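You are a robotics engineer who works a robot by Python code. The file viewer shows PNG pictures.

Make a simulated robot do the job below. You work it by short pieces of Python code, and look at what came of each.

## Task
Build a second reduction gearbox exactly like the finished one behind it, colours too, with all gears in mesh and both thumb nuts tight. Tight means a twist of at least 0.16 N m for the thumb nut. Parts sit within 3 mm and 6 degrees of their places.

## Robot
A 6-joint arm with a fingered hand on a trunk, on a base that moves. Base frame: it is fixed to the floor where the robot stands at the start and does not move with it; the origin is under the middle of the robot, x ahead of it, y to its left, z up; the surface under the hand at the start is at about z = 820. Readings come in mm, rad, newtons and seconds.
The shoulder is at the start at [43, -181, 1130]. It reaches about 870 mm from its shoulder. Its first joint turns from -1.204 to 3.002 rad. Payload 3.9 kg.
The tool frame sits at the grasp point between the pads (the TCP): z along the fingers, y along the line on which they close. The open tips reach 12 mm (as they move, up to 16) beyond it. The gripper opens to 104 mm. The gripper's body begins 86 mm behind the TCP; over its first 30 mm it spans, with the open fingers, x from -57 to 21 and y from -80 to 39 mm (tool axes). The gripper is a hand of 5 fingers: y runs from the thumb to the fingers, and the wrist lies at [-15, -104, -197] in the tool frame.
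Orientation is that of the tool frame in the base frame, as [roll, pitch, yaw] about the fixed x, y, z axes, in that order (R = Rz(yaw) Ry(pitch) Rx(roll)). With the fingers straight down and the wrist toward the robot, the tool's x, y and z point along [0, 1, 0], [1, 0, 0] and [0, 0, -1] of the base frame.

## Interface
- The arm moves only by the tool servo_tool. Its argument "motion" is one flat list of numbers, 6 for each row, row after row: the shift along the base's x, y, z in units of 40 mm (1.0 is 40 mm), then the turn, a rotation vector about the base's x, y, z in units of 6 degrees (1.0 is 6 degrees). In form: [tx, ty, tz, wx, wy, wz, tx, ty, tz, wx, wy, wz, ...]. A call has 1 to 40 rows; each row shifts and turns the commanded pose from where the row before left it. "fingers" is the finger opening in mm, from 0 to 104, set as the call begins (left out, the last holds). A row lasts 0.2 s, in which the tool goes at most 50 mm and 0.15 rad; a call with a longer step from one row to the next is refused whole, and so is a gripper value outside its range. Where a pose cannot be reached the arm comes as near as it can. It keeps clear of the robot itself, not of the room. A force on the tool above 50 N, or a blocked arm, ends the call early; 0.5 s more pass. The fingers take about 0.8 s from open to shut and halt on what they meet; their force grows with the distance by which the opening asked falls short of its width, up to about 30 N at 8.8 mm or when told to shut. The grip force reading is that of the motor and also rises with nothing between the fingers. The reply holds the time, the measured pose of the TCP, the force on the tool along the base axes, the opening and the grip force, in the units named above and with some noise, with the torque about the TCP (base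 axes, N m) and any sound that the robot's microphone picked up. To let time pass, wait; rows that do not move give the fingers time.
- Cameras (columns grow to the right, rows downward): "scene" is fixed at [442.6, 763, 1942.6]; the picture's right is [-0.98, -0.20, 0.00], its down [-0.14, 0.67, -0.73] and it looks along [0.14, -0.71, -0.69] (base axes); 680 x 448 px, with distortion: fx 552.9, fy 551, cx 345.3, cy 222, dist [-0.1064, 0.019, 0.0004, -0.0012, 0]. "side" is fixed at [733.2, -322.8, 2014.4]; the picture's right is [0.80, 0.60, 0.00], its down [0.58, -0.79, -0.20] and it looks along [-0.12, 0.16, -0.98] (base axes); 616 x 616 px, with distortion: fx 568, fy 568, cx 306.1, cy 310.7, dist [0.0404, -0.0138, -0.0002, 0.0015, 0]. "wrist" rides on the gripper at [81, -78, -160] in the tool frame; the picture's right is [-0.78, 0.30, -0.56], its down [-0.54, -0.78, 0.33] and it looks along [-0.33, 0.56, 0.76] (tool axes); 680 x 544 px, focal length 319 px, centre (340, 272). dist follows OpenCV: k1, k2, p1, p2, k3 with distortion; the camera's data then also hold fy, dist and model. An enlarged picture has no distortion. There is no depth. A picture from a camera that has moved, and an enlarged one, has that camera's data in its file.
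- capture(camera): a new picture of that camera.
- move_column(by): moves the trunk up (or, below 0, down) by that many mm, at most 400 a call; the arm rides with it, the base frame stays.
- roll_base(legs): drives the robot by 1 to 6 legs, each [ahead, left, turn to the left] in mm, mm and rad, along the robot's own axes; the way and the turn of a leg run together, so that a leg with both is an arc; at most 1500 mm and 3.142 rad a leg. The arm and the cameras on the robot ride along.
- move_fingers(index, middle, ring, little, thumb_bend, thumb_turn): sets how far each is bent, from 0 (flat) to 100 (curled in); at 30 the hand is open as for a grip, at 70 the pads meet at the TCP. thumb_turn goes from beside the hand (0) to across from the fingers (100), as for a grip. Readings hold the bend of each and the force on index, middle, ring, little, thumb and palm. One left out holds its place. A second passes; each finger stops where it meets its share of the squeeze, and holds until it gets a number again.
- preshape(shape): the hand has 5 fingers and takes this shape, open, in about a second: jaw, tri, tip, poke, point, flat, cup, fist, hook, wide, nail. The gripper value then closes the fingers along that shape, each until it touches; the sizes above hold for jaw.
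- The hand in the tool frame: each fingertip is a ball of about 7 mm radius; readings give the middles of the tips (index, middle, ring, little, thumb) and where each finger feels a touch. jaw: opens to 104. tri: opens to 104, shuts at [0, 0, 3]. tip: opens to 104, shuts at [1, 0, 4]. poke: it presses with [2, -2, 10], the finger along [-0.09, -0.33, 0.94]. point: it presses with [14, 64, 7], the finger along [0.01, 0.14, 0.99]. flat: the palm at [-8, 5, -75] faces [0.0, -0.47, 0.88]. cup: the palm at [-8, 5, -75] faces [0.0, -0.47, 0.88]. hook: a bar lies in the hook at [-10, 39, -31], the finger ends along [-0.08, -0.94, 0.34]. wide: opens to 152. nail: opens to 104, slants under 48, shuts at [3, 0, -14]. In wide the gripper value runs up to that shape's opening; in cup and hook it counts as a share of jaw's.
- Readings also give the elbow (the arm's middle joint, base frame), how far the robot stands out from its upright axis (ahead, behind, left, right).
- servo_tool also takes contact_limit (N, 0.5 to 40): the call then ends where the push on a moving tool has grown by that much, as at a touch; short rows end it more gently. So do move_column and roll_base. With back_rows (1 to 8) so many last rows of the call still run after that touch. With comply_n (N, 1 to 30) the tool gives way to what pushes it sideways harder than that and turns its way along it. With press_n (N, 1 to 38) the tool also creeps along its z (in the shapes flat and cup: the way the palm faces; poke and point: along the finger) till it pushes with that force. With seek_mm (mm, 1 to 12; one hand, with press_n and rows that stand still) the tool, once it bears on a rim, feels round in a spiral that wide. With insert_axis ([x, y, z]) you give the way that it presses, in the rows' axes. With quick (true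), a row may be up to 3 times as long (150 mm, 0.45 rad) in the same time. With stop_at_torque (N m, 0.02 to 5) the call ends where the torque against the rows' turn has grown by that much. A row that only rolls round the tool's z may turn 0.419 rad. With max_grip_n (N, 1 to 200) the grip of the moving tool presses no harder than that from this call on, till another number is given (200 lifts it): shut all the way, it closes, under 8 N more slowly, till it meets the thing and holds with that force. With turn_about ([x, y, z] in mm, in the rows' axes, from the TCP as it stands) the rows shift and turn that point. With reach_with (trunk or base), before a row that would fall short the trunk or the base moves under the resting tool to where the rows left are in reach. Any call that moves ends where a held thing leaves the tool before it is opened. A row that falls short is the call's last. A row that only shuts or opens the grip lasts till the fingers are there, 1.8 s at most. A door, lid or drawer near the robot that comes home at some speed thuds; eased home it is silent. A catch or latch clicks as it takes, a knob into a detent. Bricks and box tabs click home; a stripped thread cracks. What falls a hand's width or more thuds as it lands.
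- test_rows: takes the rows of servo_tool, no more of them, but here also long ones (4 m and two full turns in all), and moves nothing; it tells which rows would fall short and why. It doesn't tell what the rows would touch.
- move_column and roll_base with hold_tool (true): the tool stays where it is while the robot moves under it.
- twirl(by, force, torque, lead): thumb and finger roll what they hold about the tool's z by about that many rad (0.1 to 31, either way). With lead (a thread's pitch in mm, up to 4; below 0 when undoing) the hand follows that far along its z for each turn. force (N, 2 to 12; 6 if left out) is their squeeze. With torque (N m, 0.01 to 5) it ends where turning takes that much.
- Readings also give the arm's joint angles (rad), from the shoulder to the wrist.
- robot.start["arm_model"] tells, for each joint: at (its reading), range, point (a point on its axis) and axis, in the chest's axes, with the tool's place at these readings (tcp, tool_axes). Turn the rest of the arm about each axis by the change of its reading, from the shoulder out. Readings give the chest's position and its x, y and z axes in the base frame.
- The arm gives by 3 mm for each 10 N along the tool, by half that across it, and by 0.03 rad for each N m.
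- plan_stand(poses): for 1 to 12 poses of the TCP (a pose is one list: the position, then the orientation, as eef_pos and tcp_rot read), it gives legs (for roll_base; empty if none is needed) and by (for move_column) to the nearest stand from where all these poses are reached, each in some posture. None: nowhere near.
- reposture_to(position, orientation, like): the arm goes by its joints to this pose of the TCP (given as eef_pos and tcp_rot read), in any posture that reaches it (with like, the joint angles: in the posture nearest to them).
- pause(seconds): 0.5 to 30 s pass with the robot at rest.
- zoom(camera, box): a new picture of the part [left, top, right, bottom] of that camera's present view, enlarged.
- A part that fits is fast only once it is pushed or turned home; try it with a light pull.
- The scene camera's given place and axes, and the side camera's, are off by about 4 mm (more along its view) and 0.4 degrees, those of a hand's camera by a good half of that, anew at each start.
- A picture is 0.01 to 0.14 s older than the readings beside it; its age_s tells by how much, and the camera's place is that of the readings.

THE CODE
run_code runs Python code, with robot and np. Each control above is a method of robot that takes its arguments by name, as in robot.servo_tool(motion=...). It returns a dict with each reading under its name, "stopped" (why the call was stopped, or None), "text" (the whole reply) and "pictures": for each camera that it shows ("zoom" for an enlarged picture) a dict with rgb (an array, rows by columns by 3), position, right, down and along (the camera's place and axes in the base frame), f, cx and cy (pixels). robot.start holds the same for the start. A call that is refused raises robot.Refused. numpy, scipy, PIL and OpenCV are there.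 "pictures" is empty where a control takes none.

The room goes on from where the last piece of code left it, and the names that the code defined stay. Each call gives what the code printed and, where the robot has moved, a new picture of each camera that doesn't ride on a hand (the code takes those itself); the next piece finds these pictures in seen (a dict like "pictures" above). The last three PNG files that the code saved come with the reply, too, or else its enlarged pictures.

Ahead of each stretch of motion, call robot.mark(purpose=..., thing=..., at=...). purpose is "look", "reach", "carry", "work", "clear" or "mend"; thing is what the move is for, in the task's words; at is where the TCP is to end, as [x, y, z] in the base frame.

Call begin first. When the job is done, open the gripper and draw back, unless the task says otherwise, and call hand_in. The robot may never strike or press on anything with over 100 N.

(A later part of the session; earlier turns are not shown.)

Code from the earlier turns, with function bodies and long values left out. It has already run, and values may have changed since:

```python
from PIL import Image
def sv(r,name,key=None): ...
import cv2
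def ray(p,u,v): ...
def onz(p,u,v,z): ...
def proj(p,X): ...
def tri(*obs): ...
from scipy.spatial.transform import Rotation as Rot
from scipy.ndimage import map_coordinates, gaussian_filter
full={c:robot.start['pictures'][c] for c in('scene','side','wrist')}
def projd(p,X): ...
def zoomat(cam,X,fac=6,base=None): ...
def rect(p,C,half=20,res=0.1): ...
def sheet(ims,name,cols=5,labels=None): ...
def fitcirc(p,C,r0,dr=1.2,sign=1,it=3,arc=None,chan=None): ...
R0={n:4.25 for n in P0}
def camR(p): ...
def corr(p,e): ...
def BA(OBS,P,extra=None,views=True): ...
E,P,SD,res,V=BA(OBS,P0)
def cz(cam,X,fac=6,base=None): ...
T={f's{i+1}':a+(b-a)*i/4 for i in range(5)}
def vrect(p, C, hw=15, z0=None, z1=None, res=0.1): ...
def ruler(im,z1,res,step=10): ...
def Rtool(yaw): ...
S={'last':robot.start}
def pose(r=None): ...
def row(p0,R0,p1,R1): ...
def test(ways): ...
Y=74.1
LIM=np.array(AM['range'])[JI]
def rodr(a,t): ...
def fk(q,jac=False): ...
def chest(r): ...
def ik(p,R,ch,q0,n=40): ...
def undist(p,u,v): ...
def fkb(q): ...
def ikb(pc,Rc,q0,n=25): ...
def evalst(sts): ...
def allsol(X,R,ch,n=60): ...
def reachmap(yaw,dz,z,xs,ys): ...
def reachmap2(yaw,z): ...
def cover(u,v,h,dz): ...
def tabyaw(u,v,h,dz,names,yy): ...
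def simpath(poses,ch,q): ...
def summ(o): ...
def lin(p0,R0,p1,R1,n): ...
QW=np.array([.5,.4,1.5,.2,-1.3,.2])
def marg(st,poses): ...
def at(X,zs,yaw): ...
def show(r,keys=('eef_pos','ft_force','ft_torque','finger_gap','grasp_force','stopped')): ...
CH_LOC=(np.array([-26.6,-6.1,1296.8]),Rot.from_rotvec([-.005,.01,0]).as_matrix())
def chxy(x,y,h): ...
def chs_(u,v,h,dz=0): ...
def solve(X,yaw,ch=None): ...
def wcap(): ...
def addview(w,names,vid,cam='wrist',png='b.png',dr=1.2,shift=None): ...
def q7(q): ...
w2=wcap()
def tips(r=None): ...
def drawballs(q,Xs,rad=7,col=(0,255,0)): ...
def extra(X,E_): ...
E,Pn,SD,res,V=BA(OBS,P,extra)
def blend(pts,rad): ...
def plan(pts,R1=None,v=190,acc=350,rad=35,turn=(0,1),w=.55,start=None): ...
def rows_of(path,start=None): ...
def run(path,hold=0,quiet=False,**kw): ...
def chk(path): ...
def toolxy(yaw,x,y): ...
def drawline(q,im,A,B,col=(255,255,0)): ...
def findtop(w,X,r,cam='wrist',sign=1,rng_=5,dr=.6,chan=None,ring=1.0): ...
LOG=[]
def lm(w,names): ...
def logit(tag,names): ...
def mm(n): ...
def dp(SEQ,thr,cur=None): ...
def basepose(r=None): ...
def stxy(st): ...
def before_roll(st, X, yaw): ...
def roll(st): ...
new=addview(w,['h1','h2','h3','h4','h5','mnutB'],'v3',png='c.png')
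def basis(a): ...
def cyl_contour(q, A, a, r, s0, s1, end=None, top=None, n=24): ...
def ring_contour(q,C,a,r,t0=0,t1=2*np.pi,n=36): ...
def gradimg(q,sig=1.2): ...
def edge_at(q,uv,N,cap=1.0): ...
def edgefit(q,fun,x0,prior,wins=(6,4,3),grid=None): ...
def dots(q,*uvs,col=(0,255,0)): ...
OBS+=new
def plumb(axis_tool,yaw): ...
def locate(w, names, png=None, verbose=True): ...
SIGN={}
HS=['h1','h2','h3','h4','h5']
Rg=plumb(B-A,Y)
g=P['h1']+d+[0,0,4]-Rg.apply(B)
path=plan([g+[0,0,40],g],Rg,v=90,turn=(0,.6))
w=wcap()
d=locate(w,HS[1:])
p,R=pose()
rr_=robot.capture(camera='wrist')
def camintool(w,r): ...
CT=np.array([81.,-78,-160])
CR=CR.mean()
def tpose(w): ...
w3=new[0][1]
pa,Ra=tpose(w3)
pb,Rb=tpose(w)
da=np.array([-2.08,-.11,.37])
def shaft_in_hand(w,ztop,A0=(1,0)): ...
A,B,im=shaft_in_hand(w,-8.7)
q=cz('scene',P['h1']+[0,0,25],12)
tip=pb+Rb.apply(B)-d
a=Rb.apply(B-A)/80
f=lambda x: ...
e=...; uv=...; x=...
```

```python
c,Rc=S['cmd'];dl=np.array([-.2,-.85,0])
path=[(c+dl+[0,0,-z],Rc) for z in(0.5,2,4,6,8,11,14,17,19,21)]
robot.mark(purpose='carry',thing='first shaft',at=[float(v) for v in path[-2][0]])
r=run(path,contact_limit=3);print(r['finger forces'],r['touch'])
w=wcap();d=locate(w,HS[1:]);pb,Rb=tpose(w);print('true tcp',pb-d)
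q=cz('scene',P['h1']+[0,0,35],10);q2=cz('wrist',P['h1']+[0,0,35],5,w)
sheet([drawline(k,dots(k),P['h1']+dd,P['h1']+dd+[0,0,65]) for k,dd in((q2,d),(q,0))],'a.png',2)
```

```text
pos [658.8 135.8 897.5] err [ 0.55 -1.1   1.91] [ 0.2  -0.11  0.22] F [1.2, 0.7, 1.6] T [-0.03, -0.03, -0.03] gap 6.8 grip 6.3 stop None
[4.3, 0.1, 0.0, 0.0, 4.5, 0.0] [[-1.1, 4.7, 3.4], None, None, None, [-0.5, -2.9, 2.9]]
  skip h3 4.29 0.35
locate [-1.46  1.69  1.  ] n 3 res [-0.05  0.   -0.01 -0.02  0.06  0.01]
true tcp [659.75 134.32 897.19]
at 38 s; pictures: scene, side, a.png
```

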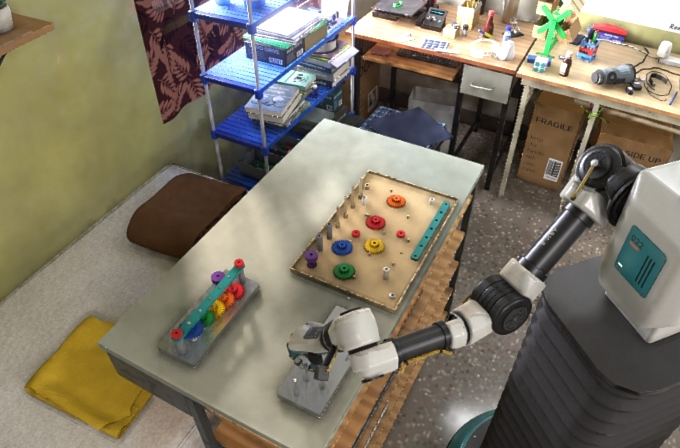

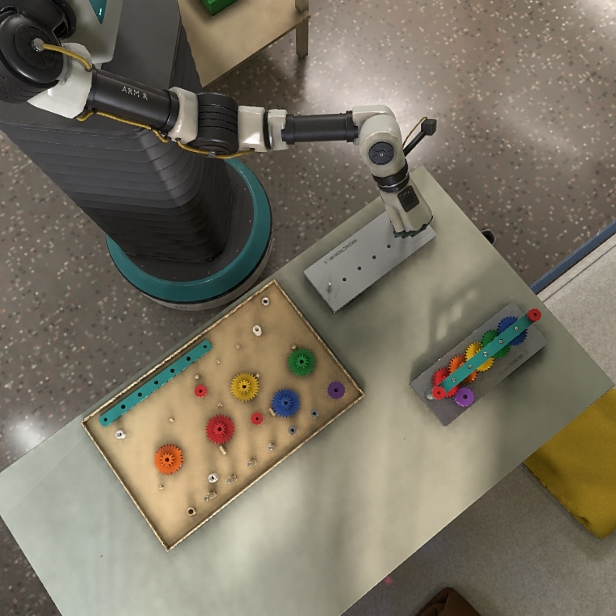

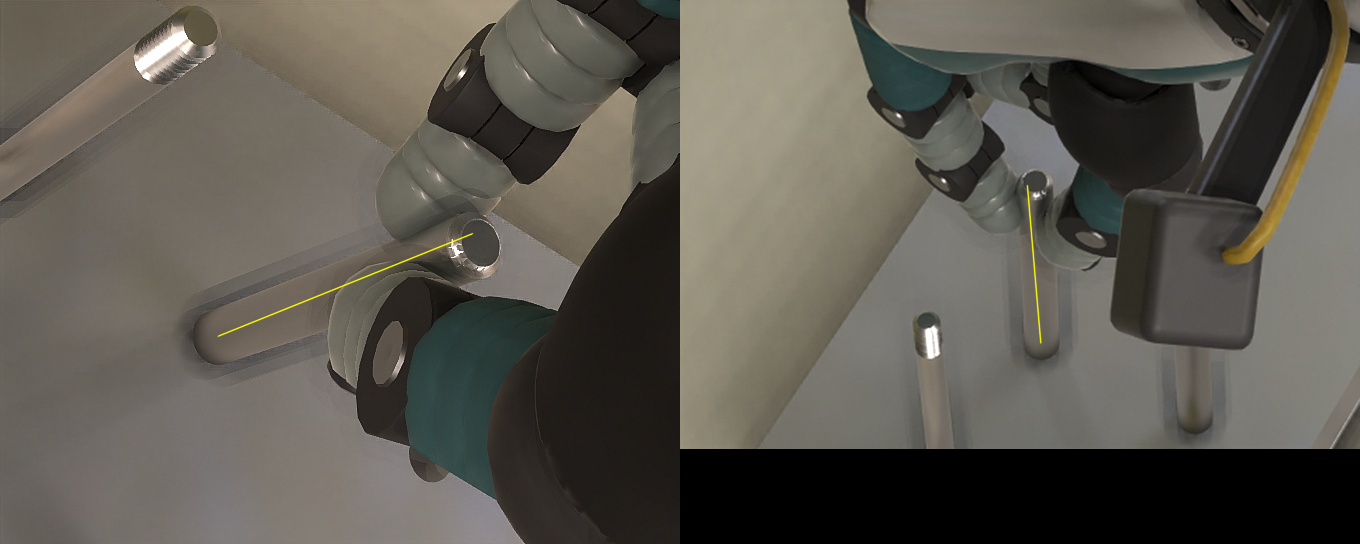

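```python
c,Rc=S['cmd']
path=[(c+[.3*k/3,.3*k/3,-k],Rc) for k in(1,2,3)]
robot.mark(purpose='work',thing='first shaft',at=[float(v) for v in path[-1][0]])
r=run(path,contact_limit=2.5,hold=2);print(r['finger forces'],r['touch'],r.get('mean force'))
w=wcap();d=locate(w,['h2','h4','h5']);pb,Rb=tpose(w);print('true tcp',pb-d)
q=cz('scene',P['h1']+[0,0,35],10);q2=cz('wrist',P['h1']+[0,0,35],5,w)
sheet([drawline(k,dots(k),P['h1']+dd,P['h1']+dd+[0,0,65]) for k,dd in((q2,d),(q,0))],'a.png',2)
```

```text
pos [659.8 137.4 897.7] err [1.25 0.2  5.11] [ 0.2  -0.11  0.16] F [-0.1, 0.1, 1.4] T [-0.03, -0.03, -0.03] gap 5.9 grip 12.5 stop stopped in row 5: the force on the tool changed by as much as was asked; the commanded pose now lies on the row's line, as far along as the tool got
clock: 39.7
eef_pos: [659.8, 137.4, 897.7]
tcp_rot: [3.106, 0.005, 1.296]
ft_force: [-0.1, 0.1, 1.4]
mean force: [0.3, -0.5, 4.85]
ft_torque: [-0.03, -0.03, -0.03]
finger_gap: 5.9
grasp_force: 12.5
shape: tip
bend: [69.0, 100.0, 100.0, 100.0, 69.0, 100.0]
finger forces: [9.3, 0.1, 0.1, 0.0, 10.1, 0.1]
fingertips: [[0.3, 7.9, 3.3], [-9.3, -2.2, -58.7], [-25.3, -4.6, -65.3], [-37.1, -5.1, -70.7], [-1.1, -8.5, 2.0]]
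touch: [[-0.8, 3.5, 3.0], -, -, -, [-1.2, -2.6, 3.1]]
joint angles: [0.693, -0.176, 0.0, 0.969, -0.693, -1.251, 0.977]
elbow: [276.4, 11.0, 1062.7]
joints allow a turn about the tool's z of: [0.698, -1.92]
trunk travel left (down, up): [-400.0, 57.0]
robot x, y, heading: [4.5, -3.5, 0.536]
stands out: [675.0, 290.0, 296.0, 284.0]
chest position: [-16.2, -17.8, 1297.5]
chest axes: [[0.8588, 0.5121, -0.0114], [-0.5121, 0.8589, 0.0016], [0.0106, 0.0045, 0.9999]]
stopped in row 5: the force on the tool changed by as much as was asked; the commanded pose now lies on the row's line, as far along as the tool got
[9.3, 0.1, 0.1, 0.0, 10.1, 0.1] [[-0.8, 3.5, 3.0], None, None, None, [-1.2, -2.6, 3.1]] [0.3, -0.5, 4.85]
locate [-3.07  1.55  1.56] n 3 res [-0.06  0.   -0.03 -0.02  0.09  0.02]
true tcp [661.75 134.92 896.74]
at 40 s; pictures: scene, side, a.png
```

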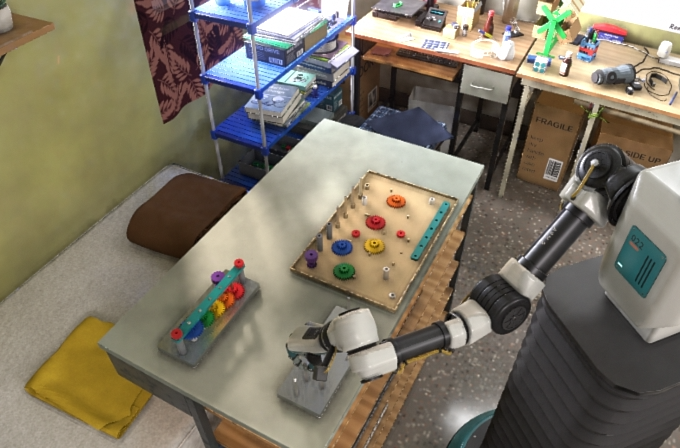

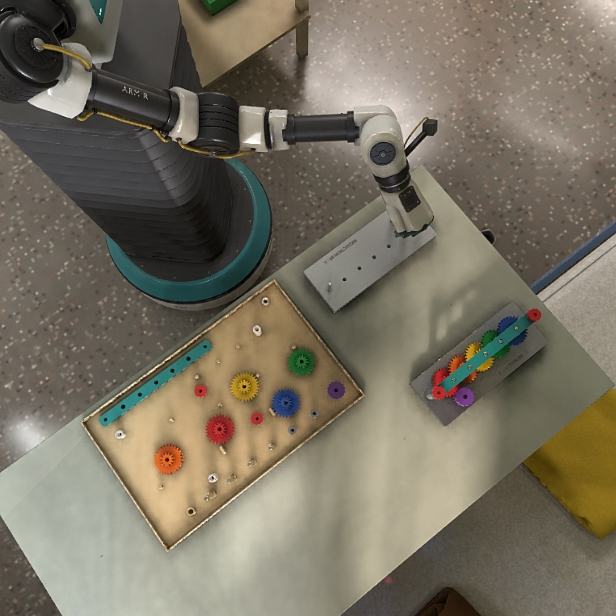

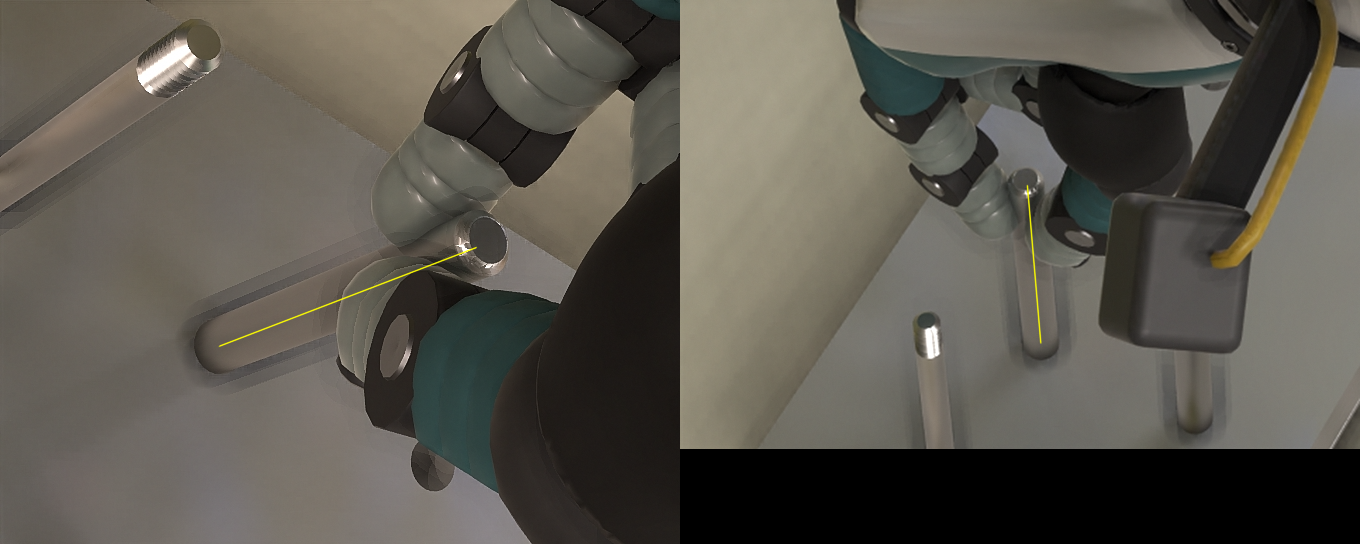

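```python
def resync():
    w=wcap();p1,R1=tpose(w);p2,R2=pose();S['cmd']=((p1+p2)/2,S['cmd'][1]);return w
resync();print(S['cmd'][0])
def margc(poses,ch=None):
    ch=ch or chest(S['last']);X=np.array([p for p,y in poses]);R=np.array([Rtool(y).as_matrix() for p,y in poses])
    q,e,pts,sm=ikb((X-ch[0])@ch[1],ch[1].T@R,QW,30);mg=np.minimum(q-LIM[:,0],LIM[:,1]-q).min(1);ok=(e<2e-3)&(np.linalg.det(fkb(q)[2])<0)
    return np.where(ok,np.minimum(mg,sm),-.1)
CH_LOC=(np.array([-22.5,-4,1297]),CH_LOC[1])
for st in(None,(0,0,25),(0,0,20),(0,0,15)):
    print(st)
    for y in(15,30,45,60,75):print('  ',y,margc(at(P['red'],(842,900,950),y),st and chs_(*st)))
    for y in(90,105,120):print('  h1',y,margc(at(P['h1'],(858,900,950),y),st and chs_(*st)))
def phase(q,C,r,N,chan=None):
    # angle (deg, base frame) of a tooth, from the top face's brightness on a circle
    th=np.linspace(0,2*np.pi,720,endpoint=False);out=0
    im=np.asarray(q['rgb']).astype(float);g=im.sum(2) if chan is None else im@np.array(chan,float)
    for rr in r:
        uv=proj(q,C+rr*np.c_[np.cos(th),np.sin(th),0*th]);v=map_coordinates(g,[uv[:,1],uv[:,0]],order=1,mode='nearest');out=out+(v*np.exp(1j*N*th)).mean()
    return np.degrees(np.angle(out))/N%(360/N),abs(out)/len(r)
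def drawteeth(q,C,ph,N,r,half=35):
    im=rect(q,C,half,half/200)
    for k in range(N):
        t=np.radians(ph+k*360/N);cv2.circle(im,(int(200-r*np.sin(t)*200/half),int(200-r*np.cos(t)*200/half)),2,(0,255,255),-1)
    return im
ims=[];PH={}
for n in('red','orange','yellow','green','blue'):
    q=cz('side',P[n],10);a=phase(q,P[n],(11,12,13),12);b=phase(q,P[n]-[0,0,10],(27,28,29),28,chan={'red':(1,-1,0),'orange':(1,-.5,-.5),'yellow':(.5,.5,-1),'green':(-1,1,0),'blue':(-1,0,1)}[n]);PH[n]=(a[0],b[0]);print(n,a,b)
    ims+=[drawteeth(q,P[n],a[0],12,13),drawteeth(q,P[n]-[0,0,10],b[0],28,29)]
sheet(ims,'a.png',4)
```

```text
[659.24 136.93 898.  ]
None
   15 [ 0.24  0.14 -0.1 ]
   30 [ 0.21 -0.1  -0.1 ]
   45 [ 0.17 -0.1  -0.1 ]
   60 [ 0.1 -0.1 -0.1]
   75 [ 0.03 -0.1  -0.1 ]
  h1 90 [0.29 0.28 0.27]
  h1 105 [0.33 0.32 0.32]
  h1 120 [0.37 0.38 0.38]
(0, 0, 25)
   15 [0.29 0.25 0.2 ]
   30 [0.29 0.22 0.14]
   45 [ 0.28  0.17 -0.1 ]
   60 [ 0.25  0.09 -0.1 ]
   75 [ 0.21 -0.1  -0.1 ]
  h1 90 [0.2  0.18 0.17]
  h1 105 [0.23 0.22 0.21]
  h1 120 [0.28 0.27 0.27]
(0, 0, 20)
   15 [0.3  0.3  0.28]
   30 [0.32 0.3  0.25]
   45 [0.33 0.28 0.21]
   60 [0.31 0.24 0.15]
   75 [0.28 0.2  0.07]
  h1 90 [0.12 0.1  0.09]
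  h1 105 [0.15 0.14 0.13]
  h1 120 [0.2  0.19 0.18]
(0, 0, 15)
   15 [0.3  0.33 0.32]
   30 [0.34 0.34 0.32]
   45 [0.35 0.34 0.3 ]
   60 [0.35 0.32 0.27]
   75 [0.32 0.29 0.24]
  h1 90 [0.06 0.03 0.01]
  h1 105 [0.08 0.06 0.05]
  h1 120 [0.12 0.11 0.09]
red (np.float64(24.77435075094031), np.float64(46.1817858378047)) (np.float64(11.905116534157756), np.float64(30.959783292119596))
orange (np.float64(21.968020023027563), np.float64(61.53276168182449)) (np.float64(9.349352979186484), np.float64(31.23373438005019))
yellow (np.float64(8.358620244081262), np.float64(63.11849440104251)) (np.float64(4.279450884143873), np.float64(30.258504735544552))
green (np.float64(28.56590232125258), np.float64(37.11365839114093)) (np.float64(11.524036450522095), np.float64(18.539742974854896))
blue (np.float64(19.05324375379763), np.float64(40.86185709931057)) (np.float64(1.820760837427429), np.float64(27.414980139478796))
at 40 s; pictures: a.png
```

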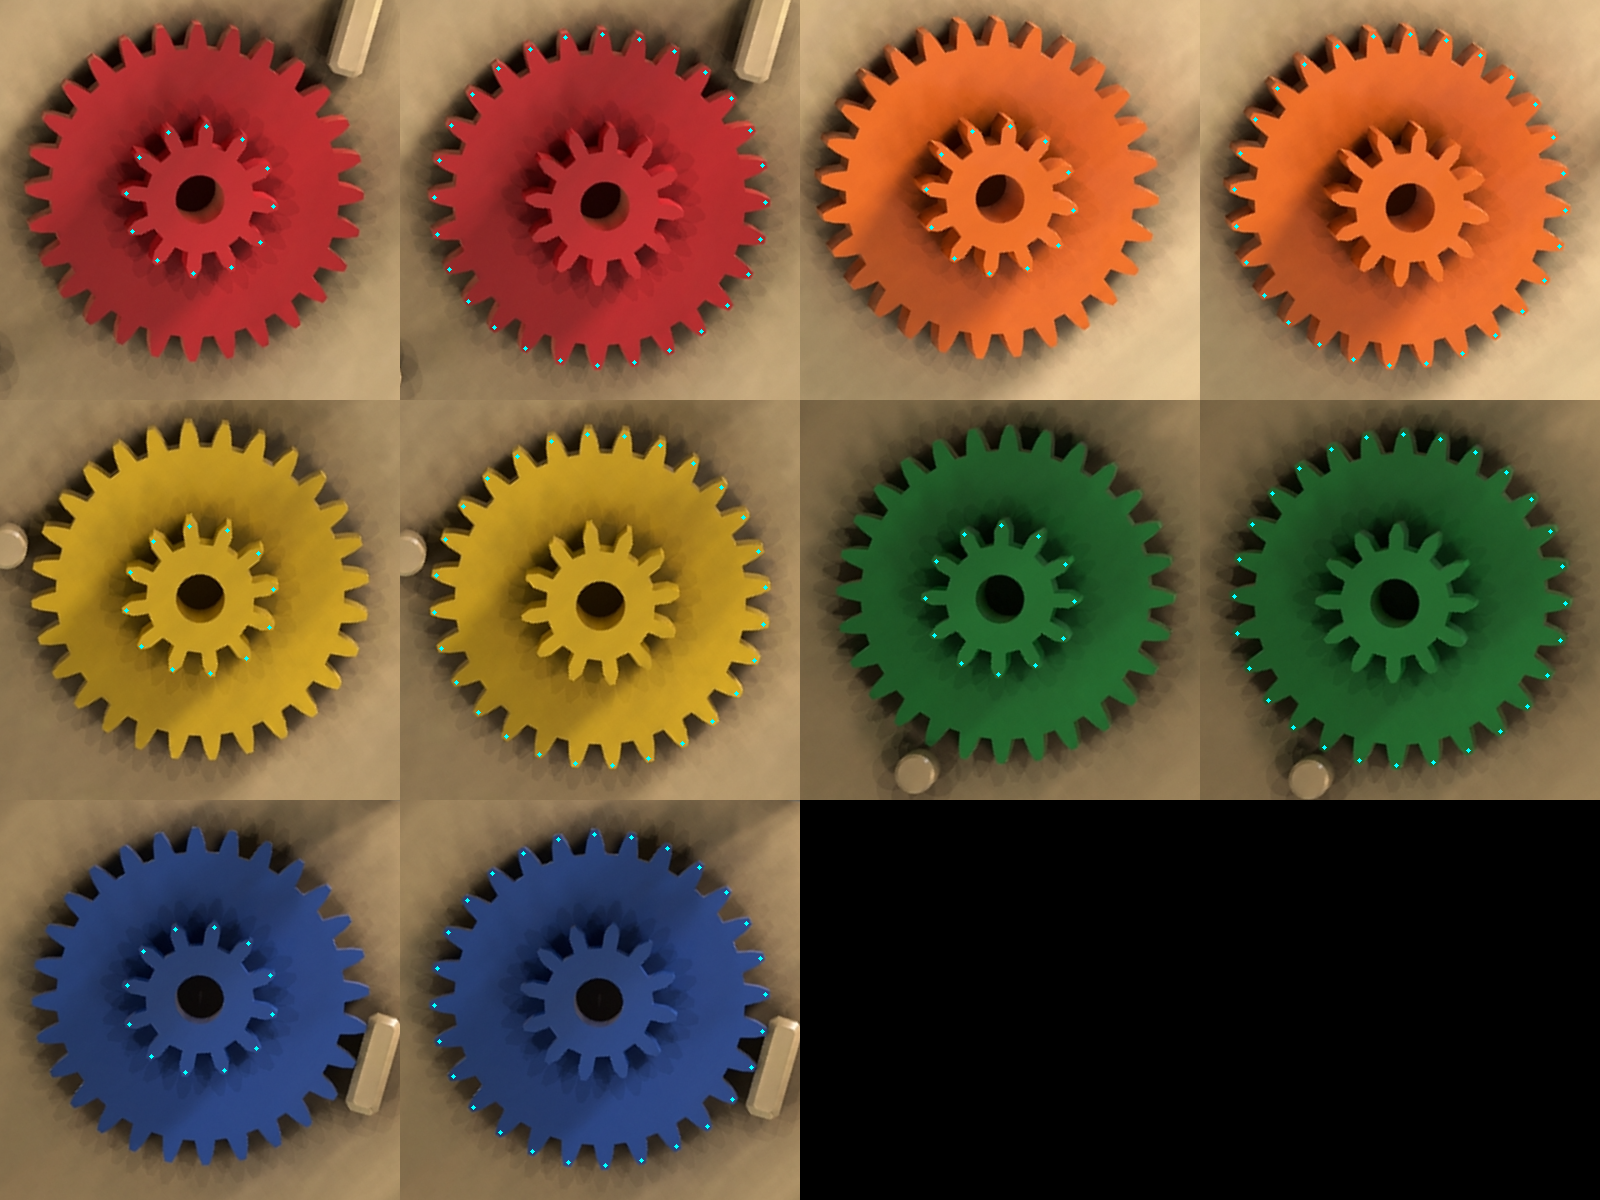

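```python
def F(v):return [float(x) for x in v]
def release(z,opening=22,thing='',dxy=(0,0),yaw=None,wait=3):
    c,Rc=S['cmd'];g=np.r_[c[:2]+dxy,z];robot.mark(purpose='clear',thing=thing,at=F(g))
    return [(c,Rc)]*wait+plan([np.r_[c[:2],z],g] if np.any(dxy) else [g],yaw,turn=(.4,1))
path=release(950,thing='first shaft',dxy=(0,-40),yaw=65)
if chk(path):r=run(path,fingers=24)
yaw=39.8;g=np.r_[P['red'][:2],895]
robot.mark(purpose='reach',thing='red gear',at=F(np.r_[g[:2],844]))
r=roll((0,0,23))
path=plan([np.r_[g[:2]+[5,40],945],g],yaw,rad=50,turn=(0,.85))
if chk(path):
    r=run(path);r=show(robot.preshape(shape='tri'))
w=wcap();Image.fromarray(w['rgb']).save('a.png')
ims=[]
for c in('side','scene'):
    X=np.r_[P['h1'][:2],907];C_,rr,e,im=findtop(None,X,2.75,cam=c,sign=0,rng_=2);print(c,C_-X,rr,e);ims.append(im)
    X=np.r_[T['msh1'][:2]+[1.8,-.4],907];C_,rr,e,im=findtop(None,X,2.75,cam=c,sign=0,rng_=2);print(c,'model',C_,rr,e);ims.append(im)
sheet(ims,'b.png',4)
```

```text
err 0.000 sm 0.33 mg 0.23 dq 0.10 elz 1064 q [ 0.71 -0.13  1.13 -0.64 -1.48  0.98]
pos [658.7  95.6 948.6] err [-0.54 -1.33 -1.4 ] [ 0.05 -0.44  0.49] F [-0.8, -0.2, 0.1] T [0.01, 0.02, 0.01] gap 27.5 grip 0.0 stop None
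rolled (array([ 0.2 , -4.44]), np.float64(0.40326721538679206)) [1.3, -4.1, 0.404] want [0. 0.] 0.401 tcp [667.2, 7.3, 948.5] [179.91  -0.29  57.47] None 27.5 0.1
err 0.000 sm 0.23 mg 0.29 dq 0.13 elz 1019 q [-0.04  0.91  1.54  0.28 -1.33  1.36]
pos [ 592.7 -421.8  895.6] err [-3.19  0.14  0.6 ] [ 0.25 -0.16  0.08] F [0.3, 0.8, -0.3] T [-0.01, -0.04, 0.0] gap 27.5 grip 0.1 stop None
eef_pos: [592.4, -421.9, 895.7] | ft_force: [0.5, 0.2, 0.0] | ft_torque: [0.02, -0.04, 0.0] | finger_gap: 94.1 | grasp_force: 0.1 | stopped: None | rpy [179.97  -0.29  39.88]
side [ 0.79 -0.52  0.  ] 3.3902861455562188 0.15963020409703166
side model [909.29 -72.06 907.  ] 2.9787060128829754 0.15245559235698236
scene [-0.55  0.59  0.  ] 3.169261011704452 0.2651171124668399
scene model [908.68 -71.51 907.  ] 3.4591475981478896 0.12271775206305113
at 49 s; pictures: scene, side, a.png, b.png
```

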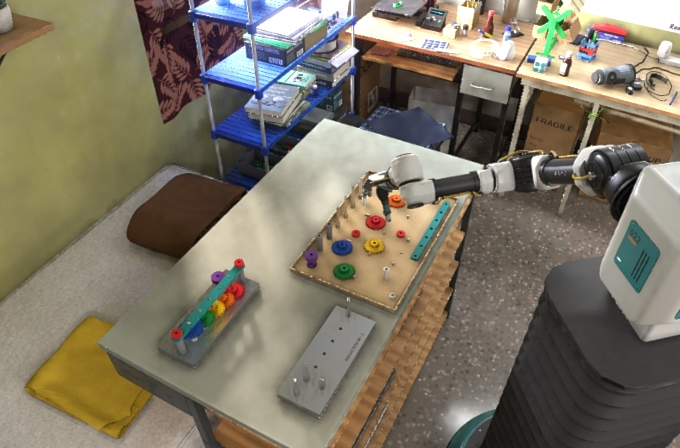

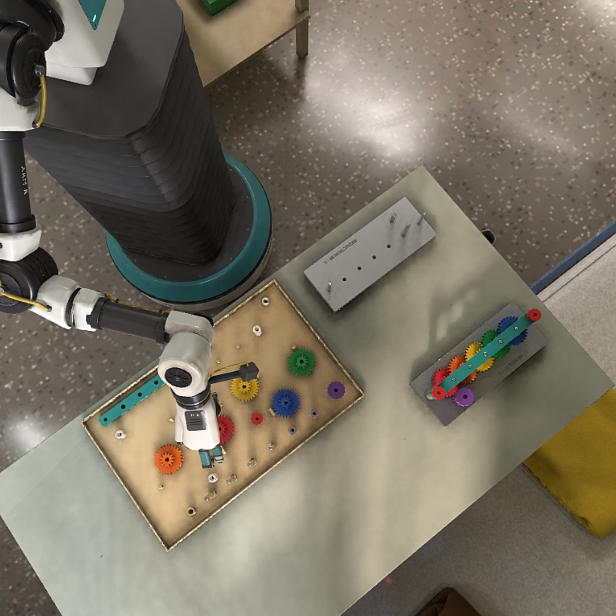

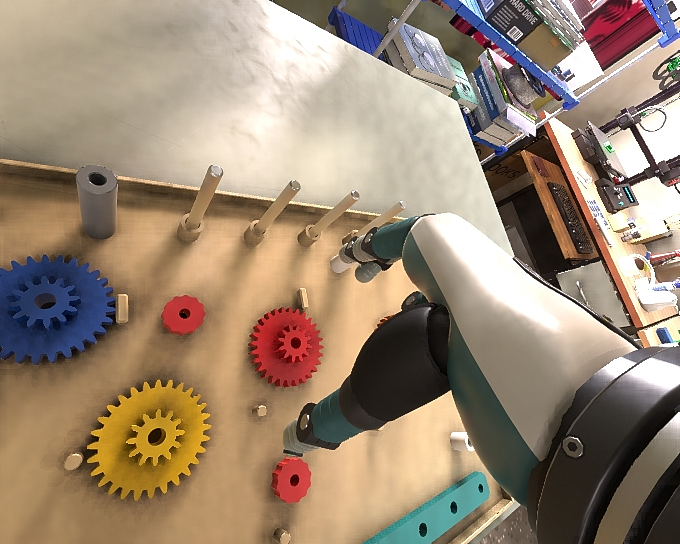

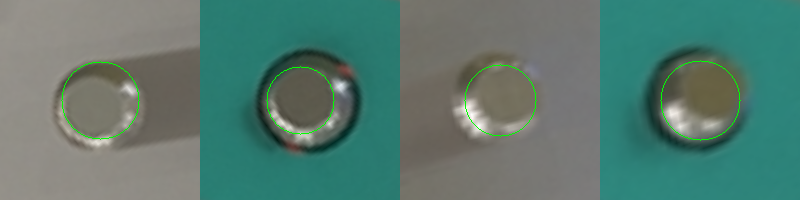

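```python
for n in('green','blue','yellow','red','orange','purple'):R0[n]=4.25
R0.update(nut1=3.33,nut2=3.33,post1=3.48,post2=3.48,br0=3.68,br6=3.68)
d=locate(w,['red','yellow','blue','nut1','nut2','post2']);pt,Rt=tpose(w);print('true tcp',pt-d,'cmd',S['cmd'][0])
def aim(w,Xworld_pic,off_tool,R1):
    # command position that puts a point seen at Xworld_pic at off_tool in the hand
    pt,Rt=tpose(w);return S['cmd'][0]+(Xworld_pic-R1.apply(off_tool))-pt
R1=Rtool(39.8);g=aim(w,P['red']+d,[.8,.8,0],R1);print(g)
S['dz']=g[2]-P['red'][2]
r=run(plan([g+[0,0,25],g+[0,0,5]],R1,v=70),fingers=38)
w=wcap();d=locate(w,['red','yellow','nut1','nut2']);pt,Rt=tpose(w);print('gear top in tool',Rt.inv().apply(P['red']+d-pt),r['fingertips'])
sheet([cz('wrist',P['red'],4,w)['rgb'],cz('scene',P['red'],10)['rgb']],'a.png',2)
```

```text
locate [1.57 0.27 0.09] n 6 res [ 0.11 -0.04 -0.09 -0.02  0.    0.02  0.02  0.04  0.02 -0.12 -0.06  0.12]
true tcp [ 592.46 -422.11  894.73] cmd [ 595.89 -421.94  895.  ]
[ 598.2  -421.67  843.32]
pos [ 596.8 -421.6  849. ] err [-1.4   0.07  0.68] [ 0.25 -0.16  0.08] F [0.0, -0.9, -0.3] T [0.02, 0.0, -0.01] gap 38.3 grip 0.0 stop None
locate [ 1.39 -0.3  -0.45] n 4 res [ 0.06 -0.01 -0.07  0.01 -0.    0.01  0.02 -0.  ]
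gear top in tool [ 0.96 -0.63  6.04] [[8.3, 25.4, 3.5], [-8.4, 25.1, 4.0], [-25.1, -7.4, -55.4], [-36.6, -8.1, -62.8], [0.2, -25.8, 2.6]]
at 50 s; pictures: scene, side, a.png
```

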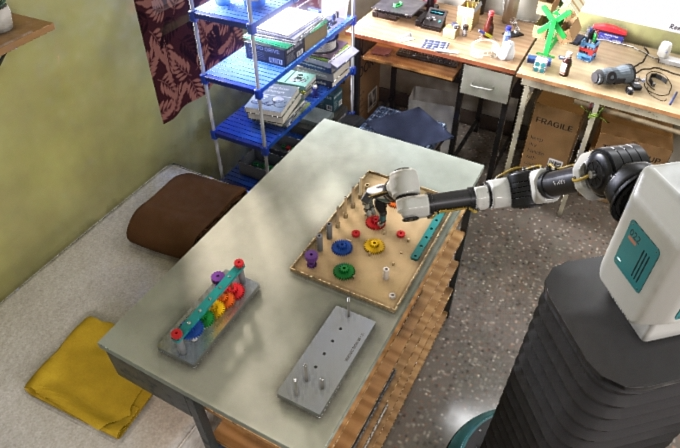

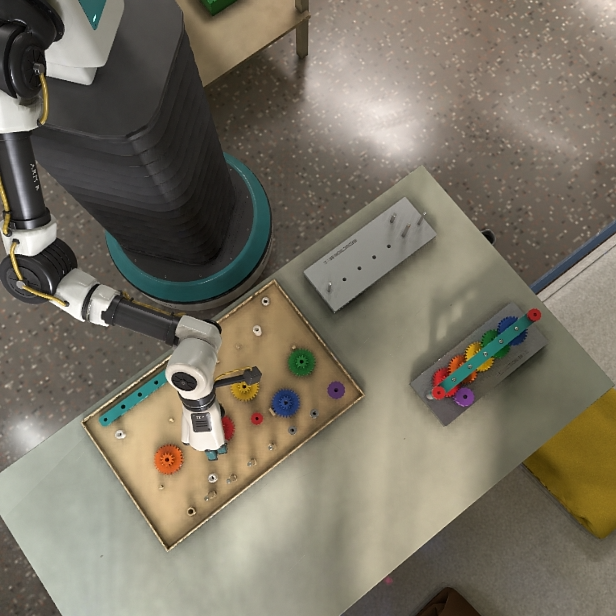

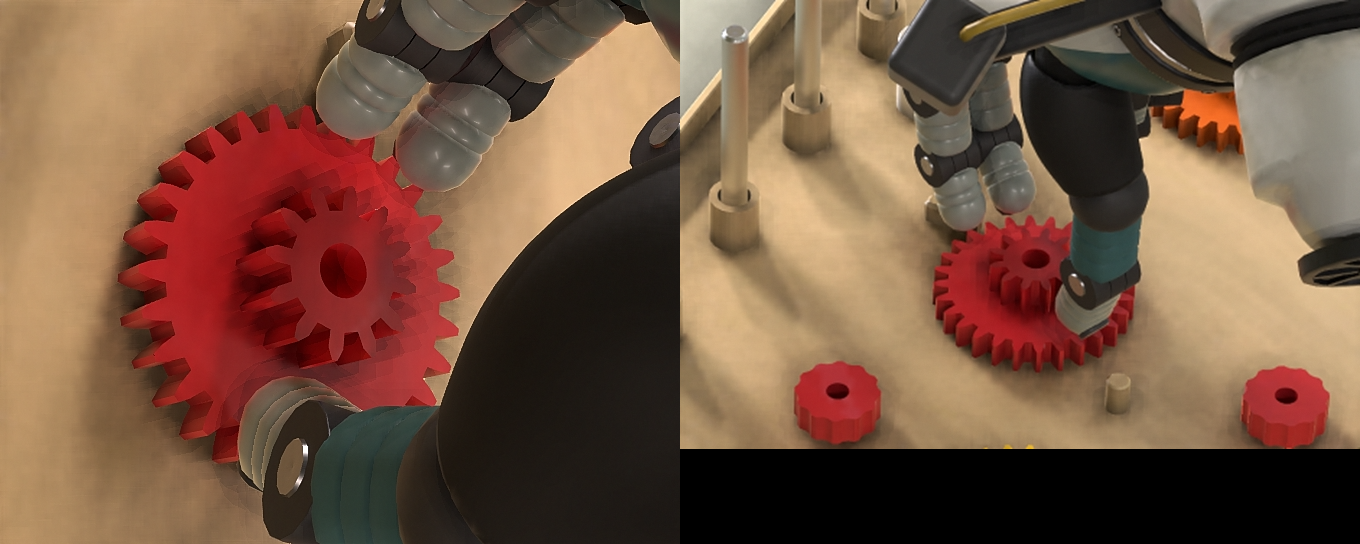

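```python
g=aim(w,P['red']+d,[.8,.5,0],R1);c=S['cmd'][0];n=5
path=[(np.r_[c[:2]+(g-c)[:2]*min(1,(k+1)/2),c[2]+(g[2]-3-c[2])*(k+1)/n],R1) for k in range(n)]
r=run(path,contact_limit=1.5,fingers=34);print(r['finger forces'],r['fingertips'],r.get('touch'))
w=wcap();d=locate(w,['red','yellow','nut1','nut2']);pt,Rt=tpose(w);print('gear top in tool',Rt.inv().apply(P['red']+d-pt))
sheet([cz('wrist',P['red'],4,w)['rgb'],cz('scene',P['red'],10)['rgb']],'a.png',2)
```

```text
pos [ 595.6 -421.   842.8] err [-2.01 -0.32  3.52] [ 0.16 -0.24  0.08] F [0.9, 0.0, 1.5] T [0.03, 0.0, -0.02] gap 34.1 grip 0.2 stop stopped in row 5: the force on the tool changed by as much as was asked; the commanded pose now lies on the row's line, as far along as the tool got
clock: 51.5
eef_pos: [595.6, -421.0, 842.8]
tcp_rot: [3.141, -0.005, 0.696]
ft_force: [0.9, 0.0, 1.5]
ft_torque: [0.03, 0.0, -0.02]
finger_gap: 34.1
grasp_force: 0.2
shape: tri
bend: [57.0, 57.0, 95.0, 96.0, 56.0, 100.0]
finger forces: [0.1, 0.0, 0.1, 0.0, 0.1, 0.1]
fingertips: [[8.4, 24.0, 3.8], [-7.3, 24.1, 3.7], [-25.3, -6.3, -55.0], [-36.6, -8.1, -62.8], [0.2, -23.8, 2.7]]
joint angles: [0.003, 0.782, 0.0, 1.426, 0.159, -1.246, 1.316]
elbow: [204.9, -368.6, 1060.7]
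joints allow a turn about the tool's z of: [1.222, -1.92]
trunk travel left (down, up): [-400.0, 58.0]
robot x, y, heading: [1.3, -4.1, 0.404]
stands out: [414.0, 296.0, 291.0, 679.0]
chest position: [-19.2, -19.2, 1297.3]
chest axes: [[0.9196, 0.3926, -0.01], [-0.3926, 0.9197, 0.004], [0.0107, 0.0002, 0.9999]]
stopped in row 5: the force on the tool changed by as much as was asked; the commanded pose now lies on the row's line, as far along as the tool got
[0.1, 0.0, 0.1, 0.0, 0.1, 0.1] [[8.4, 24.0, 3.8], [-7.3, 24.1, 3.7], [-25.3, -6.3, -55.0], [-36.6, -8.1, -62.8], [0.2, -23.8, 2.7]] None
locate [ 0.82 -0.35 -0.29] n 4 res [ 0.05 -0.02 -0.08  0.    0.    0.01  0.03  0.  ]
gear top in tool [0.54 0.8  0.8 ]
at 51 s; pictures: scene, side, a.png
```

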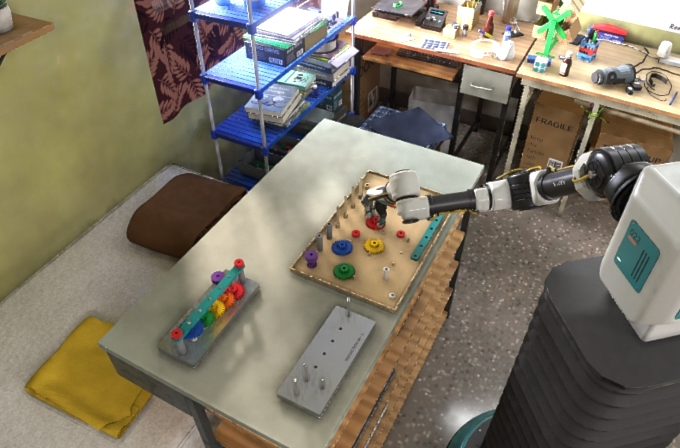

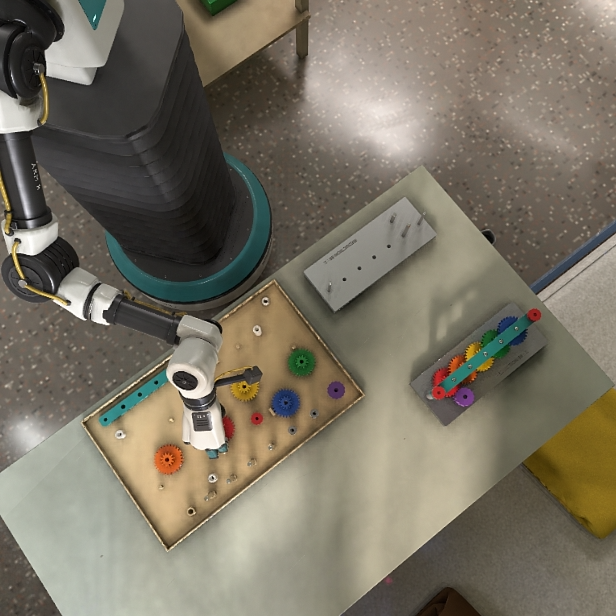

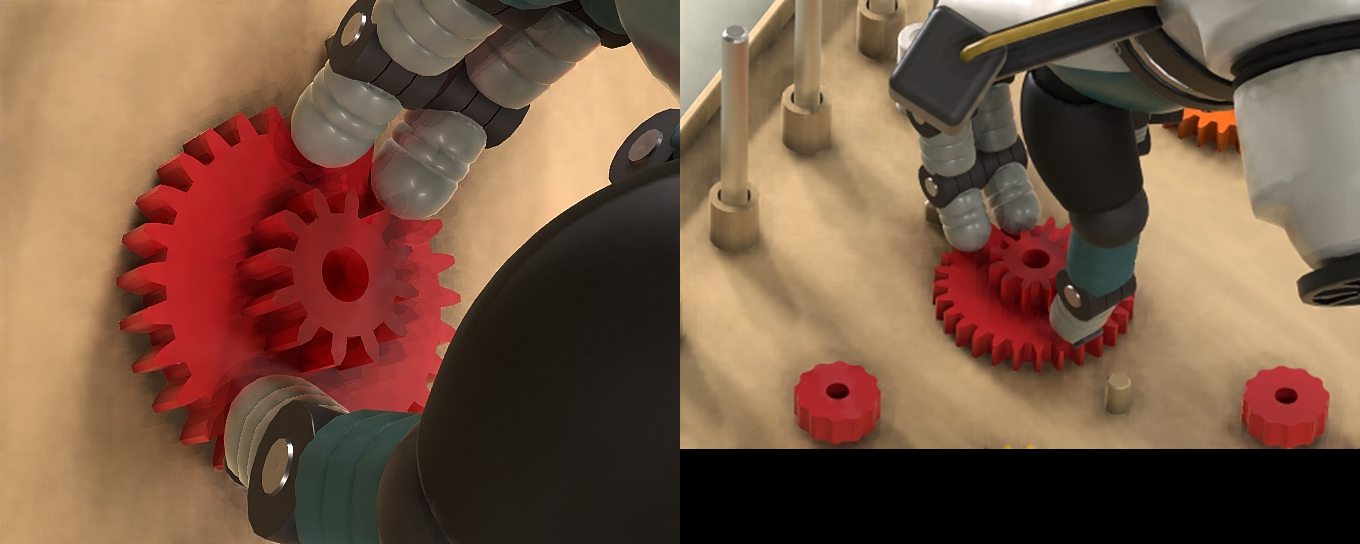

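```python
def run(path,hold=0,quiet=False,**kw):
    m=rows_of(path)+[0.]*6*hold
    r=robot.servo_tool(motion=m,**kw);S['last']=r
    S['cmd']=path[-1] if path else S['cmd']
    p,R=pose(r)
    if not quiet:print('pos',p,'err',p-S['cmd'][0],np.degrees((R*S['cmd'][1].inv()).as_rotvec()),'F',r.get('mean force',r['ft_force']),'T',r['ft_torque'],'gap',r['finger_gap'],'grip',r['grasp_force'],'stop',r['stopped'])
    extra_=[l for l in r['text'].split('\n') if l.split(':')[0] not in KNOWN and not l.startswith('stopped in')]
    if extra_:print('  >>',extra_)
    if r['stopped'] or 'press_n' in kw or 'comply_n' in kw:
        S['cmd']=(p,R if np.degrees((R*S['cmd'][1].inv()).magnitude())>.8 else S['cmd'][1])
    return r
KNOWN={l.split(':')[0] for l in S['last']['text'].split('\n')}|{'mean force','touch'}
S['cmd']=(pose()[0],S['cmd'][1])
r=run([],hold=3,fingers=0,max_grip_n=12);print(r['finger forces'],r['fingertips'],r.get('touch'))
w=wcap();d=locate(w,['yellow','nut1','nut2']);pt,Rt=tpose(w);C_,rr,e,im=findtop(w,P['red']+d,4.25);print('gear top in tool',Rt.inv().apply(C_-pt),'moved',C_-d-P['red'])
sheet([cz('wrist',P['red'],4,w)['rgb'],cz('scene',P['red'],10)['rgb']],'a.png',2)
```

```text
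pos [ 595.9 -420.8  842.9] err [0.3 0.2 0.1] [ 0.16 -0.24  0.08] F [-0.07, 0.02, 0.49] T [0.03, -0.01, 0.01] gap 18.7 grip 8.1 stop None
[5.4, 4.7, 0.0, 0.0, 8.8, 0.0] [[8.7, 14.7, 3.2], [-8.9, 14.9, 4.1], [-25.3, -7.6, -63.8], [-36.9, -6.1, -70.2], [0.4, -19.1, 2.4]] [[6.9, 11.3, 3.8], [-6.2, 11.1, 3.1], None, None, [-0.4, -13.2, 4.4]]
locate [ 0.88 -0.34 -0.18] n 3 res [-0.06  0.01  0.03  0.    0.03 -0.01]
gear top in tool [ 1.97 -1.44  0.79] moved [-0.09  2.75  0.  ]
at 54 s; pictures: scene, side, a.png
```

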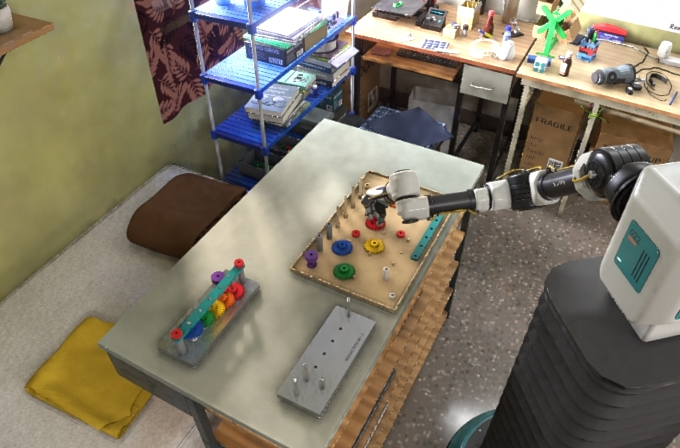

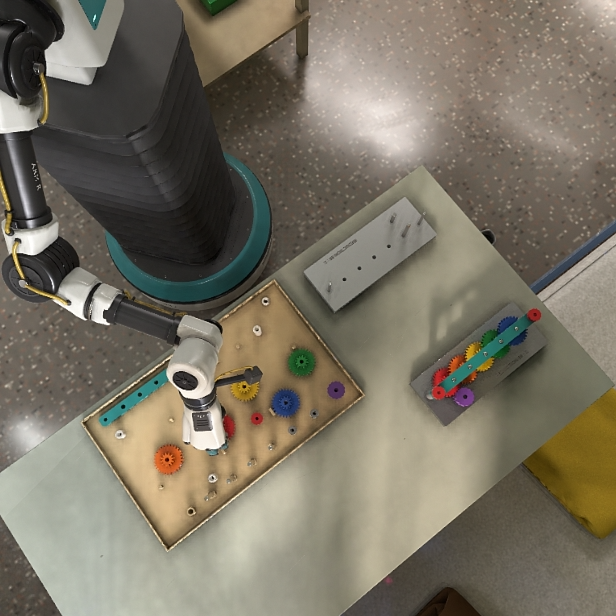

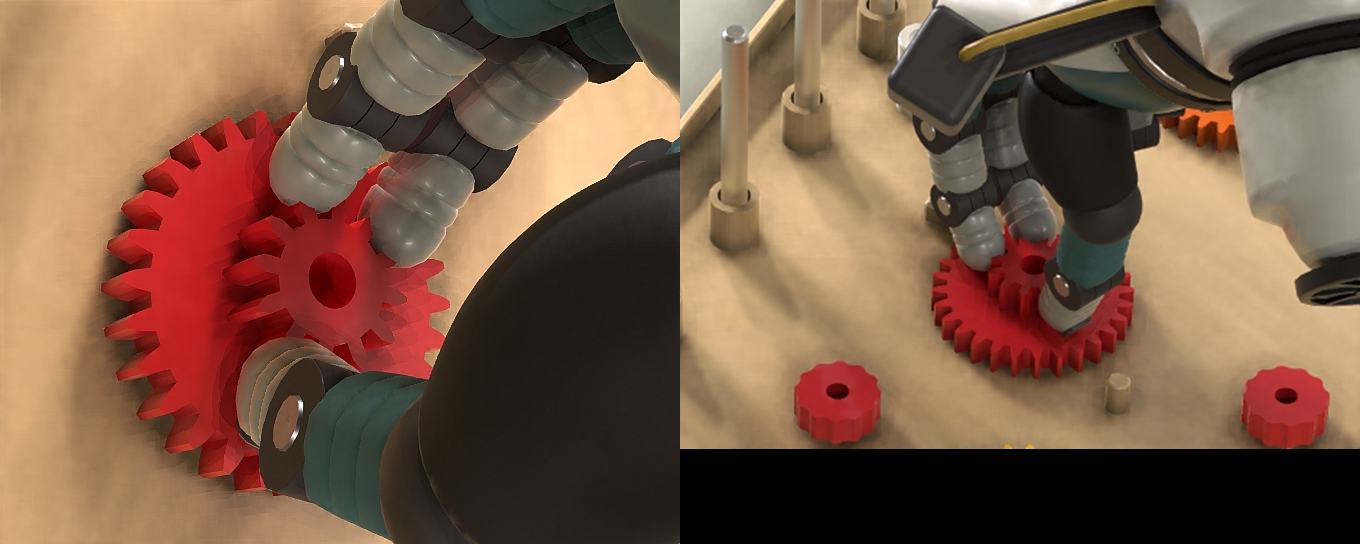

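```python
DN=np.array([0,0,-1.])
def rodtop(cam,X,r,rt,ch,w=None,rng_=2.,L=14,fac=None):
    q=cz(cam,X,fac or (6 if cam=='wrist' else 12),w);X=np.array(X,float)
    def f(x):
        C=X+[x[0],x[1],0];a=ring_contour(q,C,DN,rt)
        v=C-q['position'];t0=np.arctan2(v[1],v[0]);t=np.linspace(t0-1.3,t0+1.3,18)
        Pn_=lambda rr,tt:proj(q,C+[0,0,-ch]+rr*np.c_[np.cos(tt),np.sin(tt),0*tt])
        uv=Pn_(r,t);tg=Pn_(r,t+.01)-uv;N=np.c_[tg[:,1],-tg[:,0]];N/=np.linalg.norm(N,axis=1)[:,None];N*=np.sign(((Pn_(r+.1,t)-uv)*N).sum(1))[:,None]
        b=cyl_contour(q,C,DN,r,ch,L,n=10)
        sl=np.hypot(v[0],v[1])/abs(v[2]);far=sl<(r-rt)/ch*.8
        return np.vstack([a[0],b[0]]+([uv] if far else [])),np.vstack([a[1],b[1]]+([N] if far else []))
    g_=np.arange(-rng_,rng_+.01,.2)
    x,e,uv=edgefit(q,f,[0,0],lambda y:[0],grid=[[i,j] for i in g_ for j in g_],wins=(3,2))
    im=dots(q,uv);c=proj(q,X).astype(int);c=np.clip(c,100,[im.shape[1]-100,im.shape[0]-100]);return X+[x[0],x[1],0],e,im[c[1]-100:c[1]+100,c[0]-100:c[0]+100],q
ROD={'t1':(4,2.75,1.25),'stub':(4,3.1,.9),'studA':(3,2.1,.9),'studB':(3,2.1,.9)}
P['t1']=np.r_[P['h1'][:2],907.2];P['stub'][2]=881.2;P['studA'][2]=P['studB'][2]=913.2
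ims=[]
for n in ROD:
    o=[]
    for c in('side','scene'):
        C_,e,im,q=rodtop(c,P[n],*ROD[n]);ims.append(im);o.append((q,*proj(q,C_)));print(n,c,C_,round(e,2))
    print('  tri',*tri(*o))
sheet(ims,'a.png',4)
dirn=(P['h1']-P['h5'])/np.linalg.norm(P['h1']-P['h5']);print('studs by symmetry',P['h3']+dirn*123.1,P['h3']-dirn*123.1)
```

```text
t1 side [661.19 135.88 907.2 ] 0.51
t1 scene [660.94 136.26 907.2 ] 0.59
  tri [661.09 136.03 906.79] [0.07626612729875915, 0.07626612729863032]
stub side [622.32 147.12 881.2 ] 0.87
stub scene [622.13 147.1  881.2 ] 1.0
  tri [622.23 147.11 881.18] [0.09147386118821561, 0.0914738611879906]
studA side [672.8  176.18 913.2 ] 0.53
studA scene [672.65 176.55 913.2 ] 1.5
  tri [672.76 176.34 912.82] [0.02686538497039699, 0.02686538497050732]
studB side [604.77 -60.04 913.2 ] 0.47
studB scene [604.44 -59.58 913.2 ] 1.1
  tri [604.61 -59.95 912.7 ] [0.0991702610967189, 0.09917026109672929]
studs by symmetry [672.78 176.54 841.17] [604.49 -60.   841.16]
at 54 s; pictures: a.png
```

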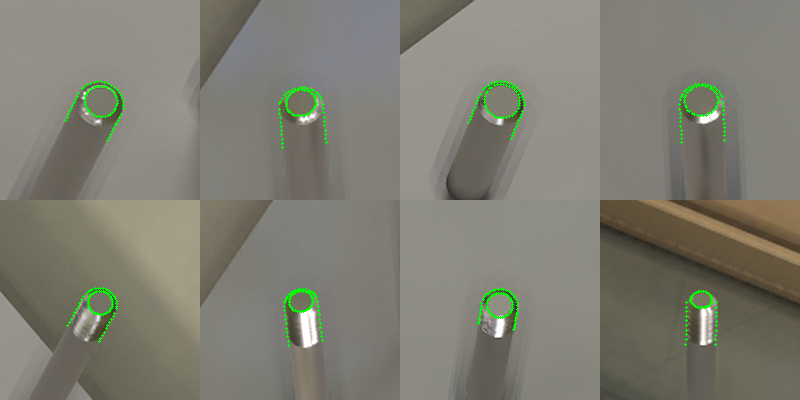

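```python
P['t1']=np.array([661.12,135.95,907.]);P['stub']=np.array([622.28,147.12,881.2]);P['studA']=np.array([672.77,176.4,912.8]);P['studB']=np.array([604.55,-60,912.8])
GT=np.array([1.97,-1.44,.79]);Rp=Rtool(105)
S['off']=S['cmd'][0]-(pt-d);print('cmd - true',S['off'])
g=P['t1']+[0,0,5+18]-Rp.apply(GT)+S['off'];c=S['cmd'][0]
path=plan([c+[0,0,35],np.r_[c[:2]+[5,70],950],np.r_[g[:2],955],g],Rp,rad=[20,50,22],turn=(.1,.9))
robot.mark(purpose='carry',thing='red gear',at=F(g-[0,0,71]))
if chk(path):r=run(path,hold=1);print(r['finger forces'],r['touch'])
w=wcap();Image.fromarray(w['rgb']).save('a.png');pt,Rt=tpose(w)
sheet([cz('wrist',pt+Rt.apply([0,0,10]),4.5,w)['rgb'],cz('scene',pt+Rt.apply([0,0,20]),10)['rgb']],'b.png',2)
```

```text
cmd - true [ 0.38  0.56 -1.02]
err 0.000 sm 0.24 mg 0.18 dq 0.10 elz 1010 q [ 0.75 -0.22  1.05 -0.33 -1.17  0.27]
pos [665.8 134.6 928.7] err [ 2.4  -0.38 -1.07] [0.34 0.07 0.02] F [-0.2, -0.9, -0.6] T [0.03, 0.0, 0.0] gap 18.7 grip 8.6 stop None
[5.1, 4.9, 0.0, 0.1, 6.6, 0.0] [[5.6, 11.2, 4.2], [-7.0, 11.0, 3.9], None, None, [0.4, -14.0, 4.3]]
at 60 s; pictures: scene, side, a.png, b.png
```

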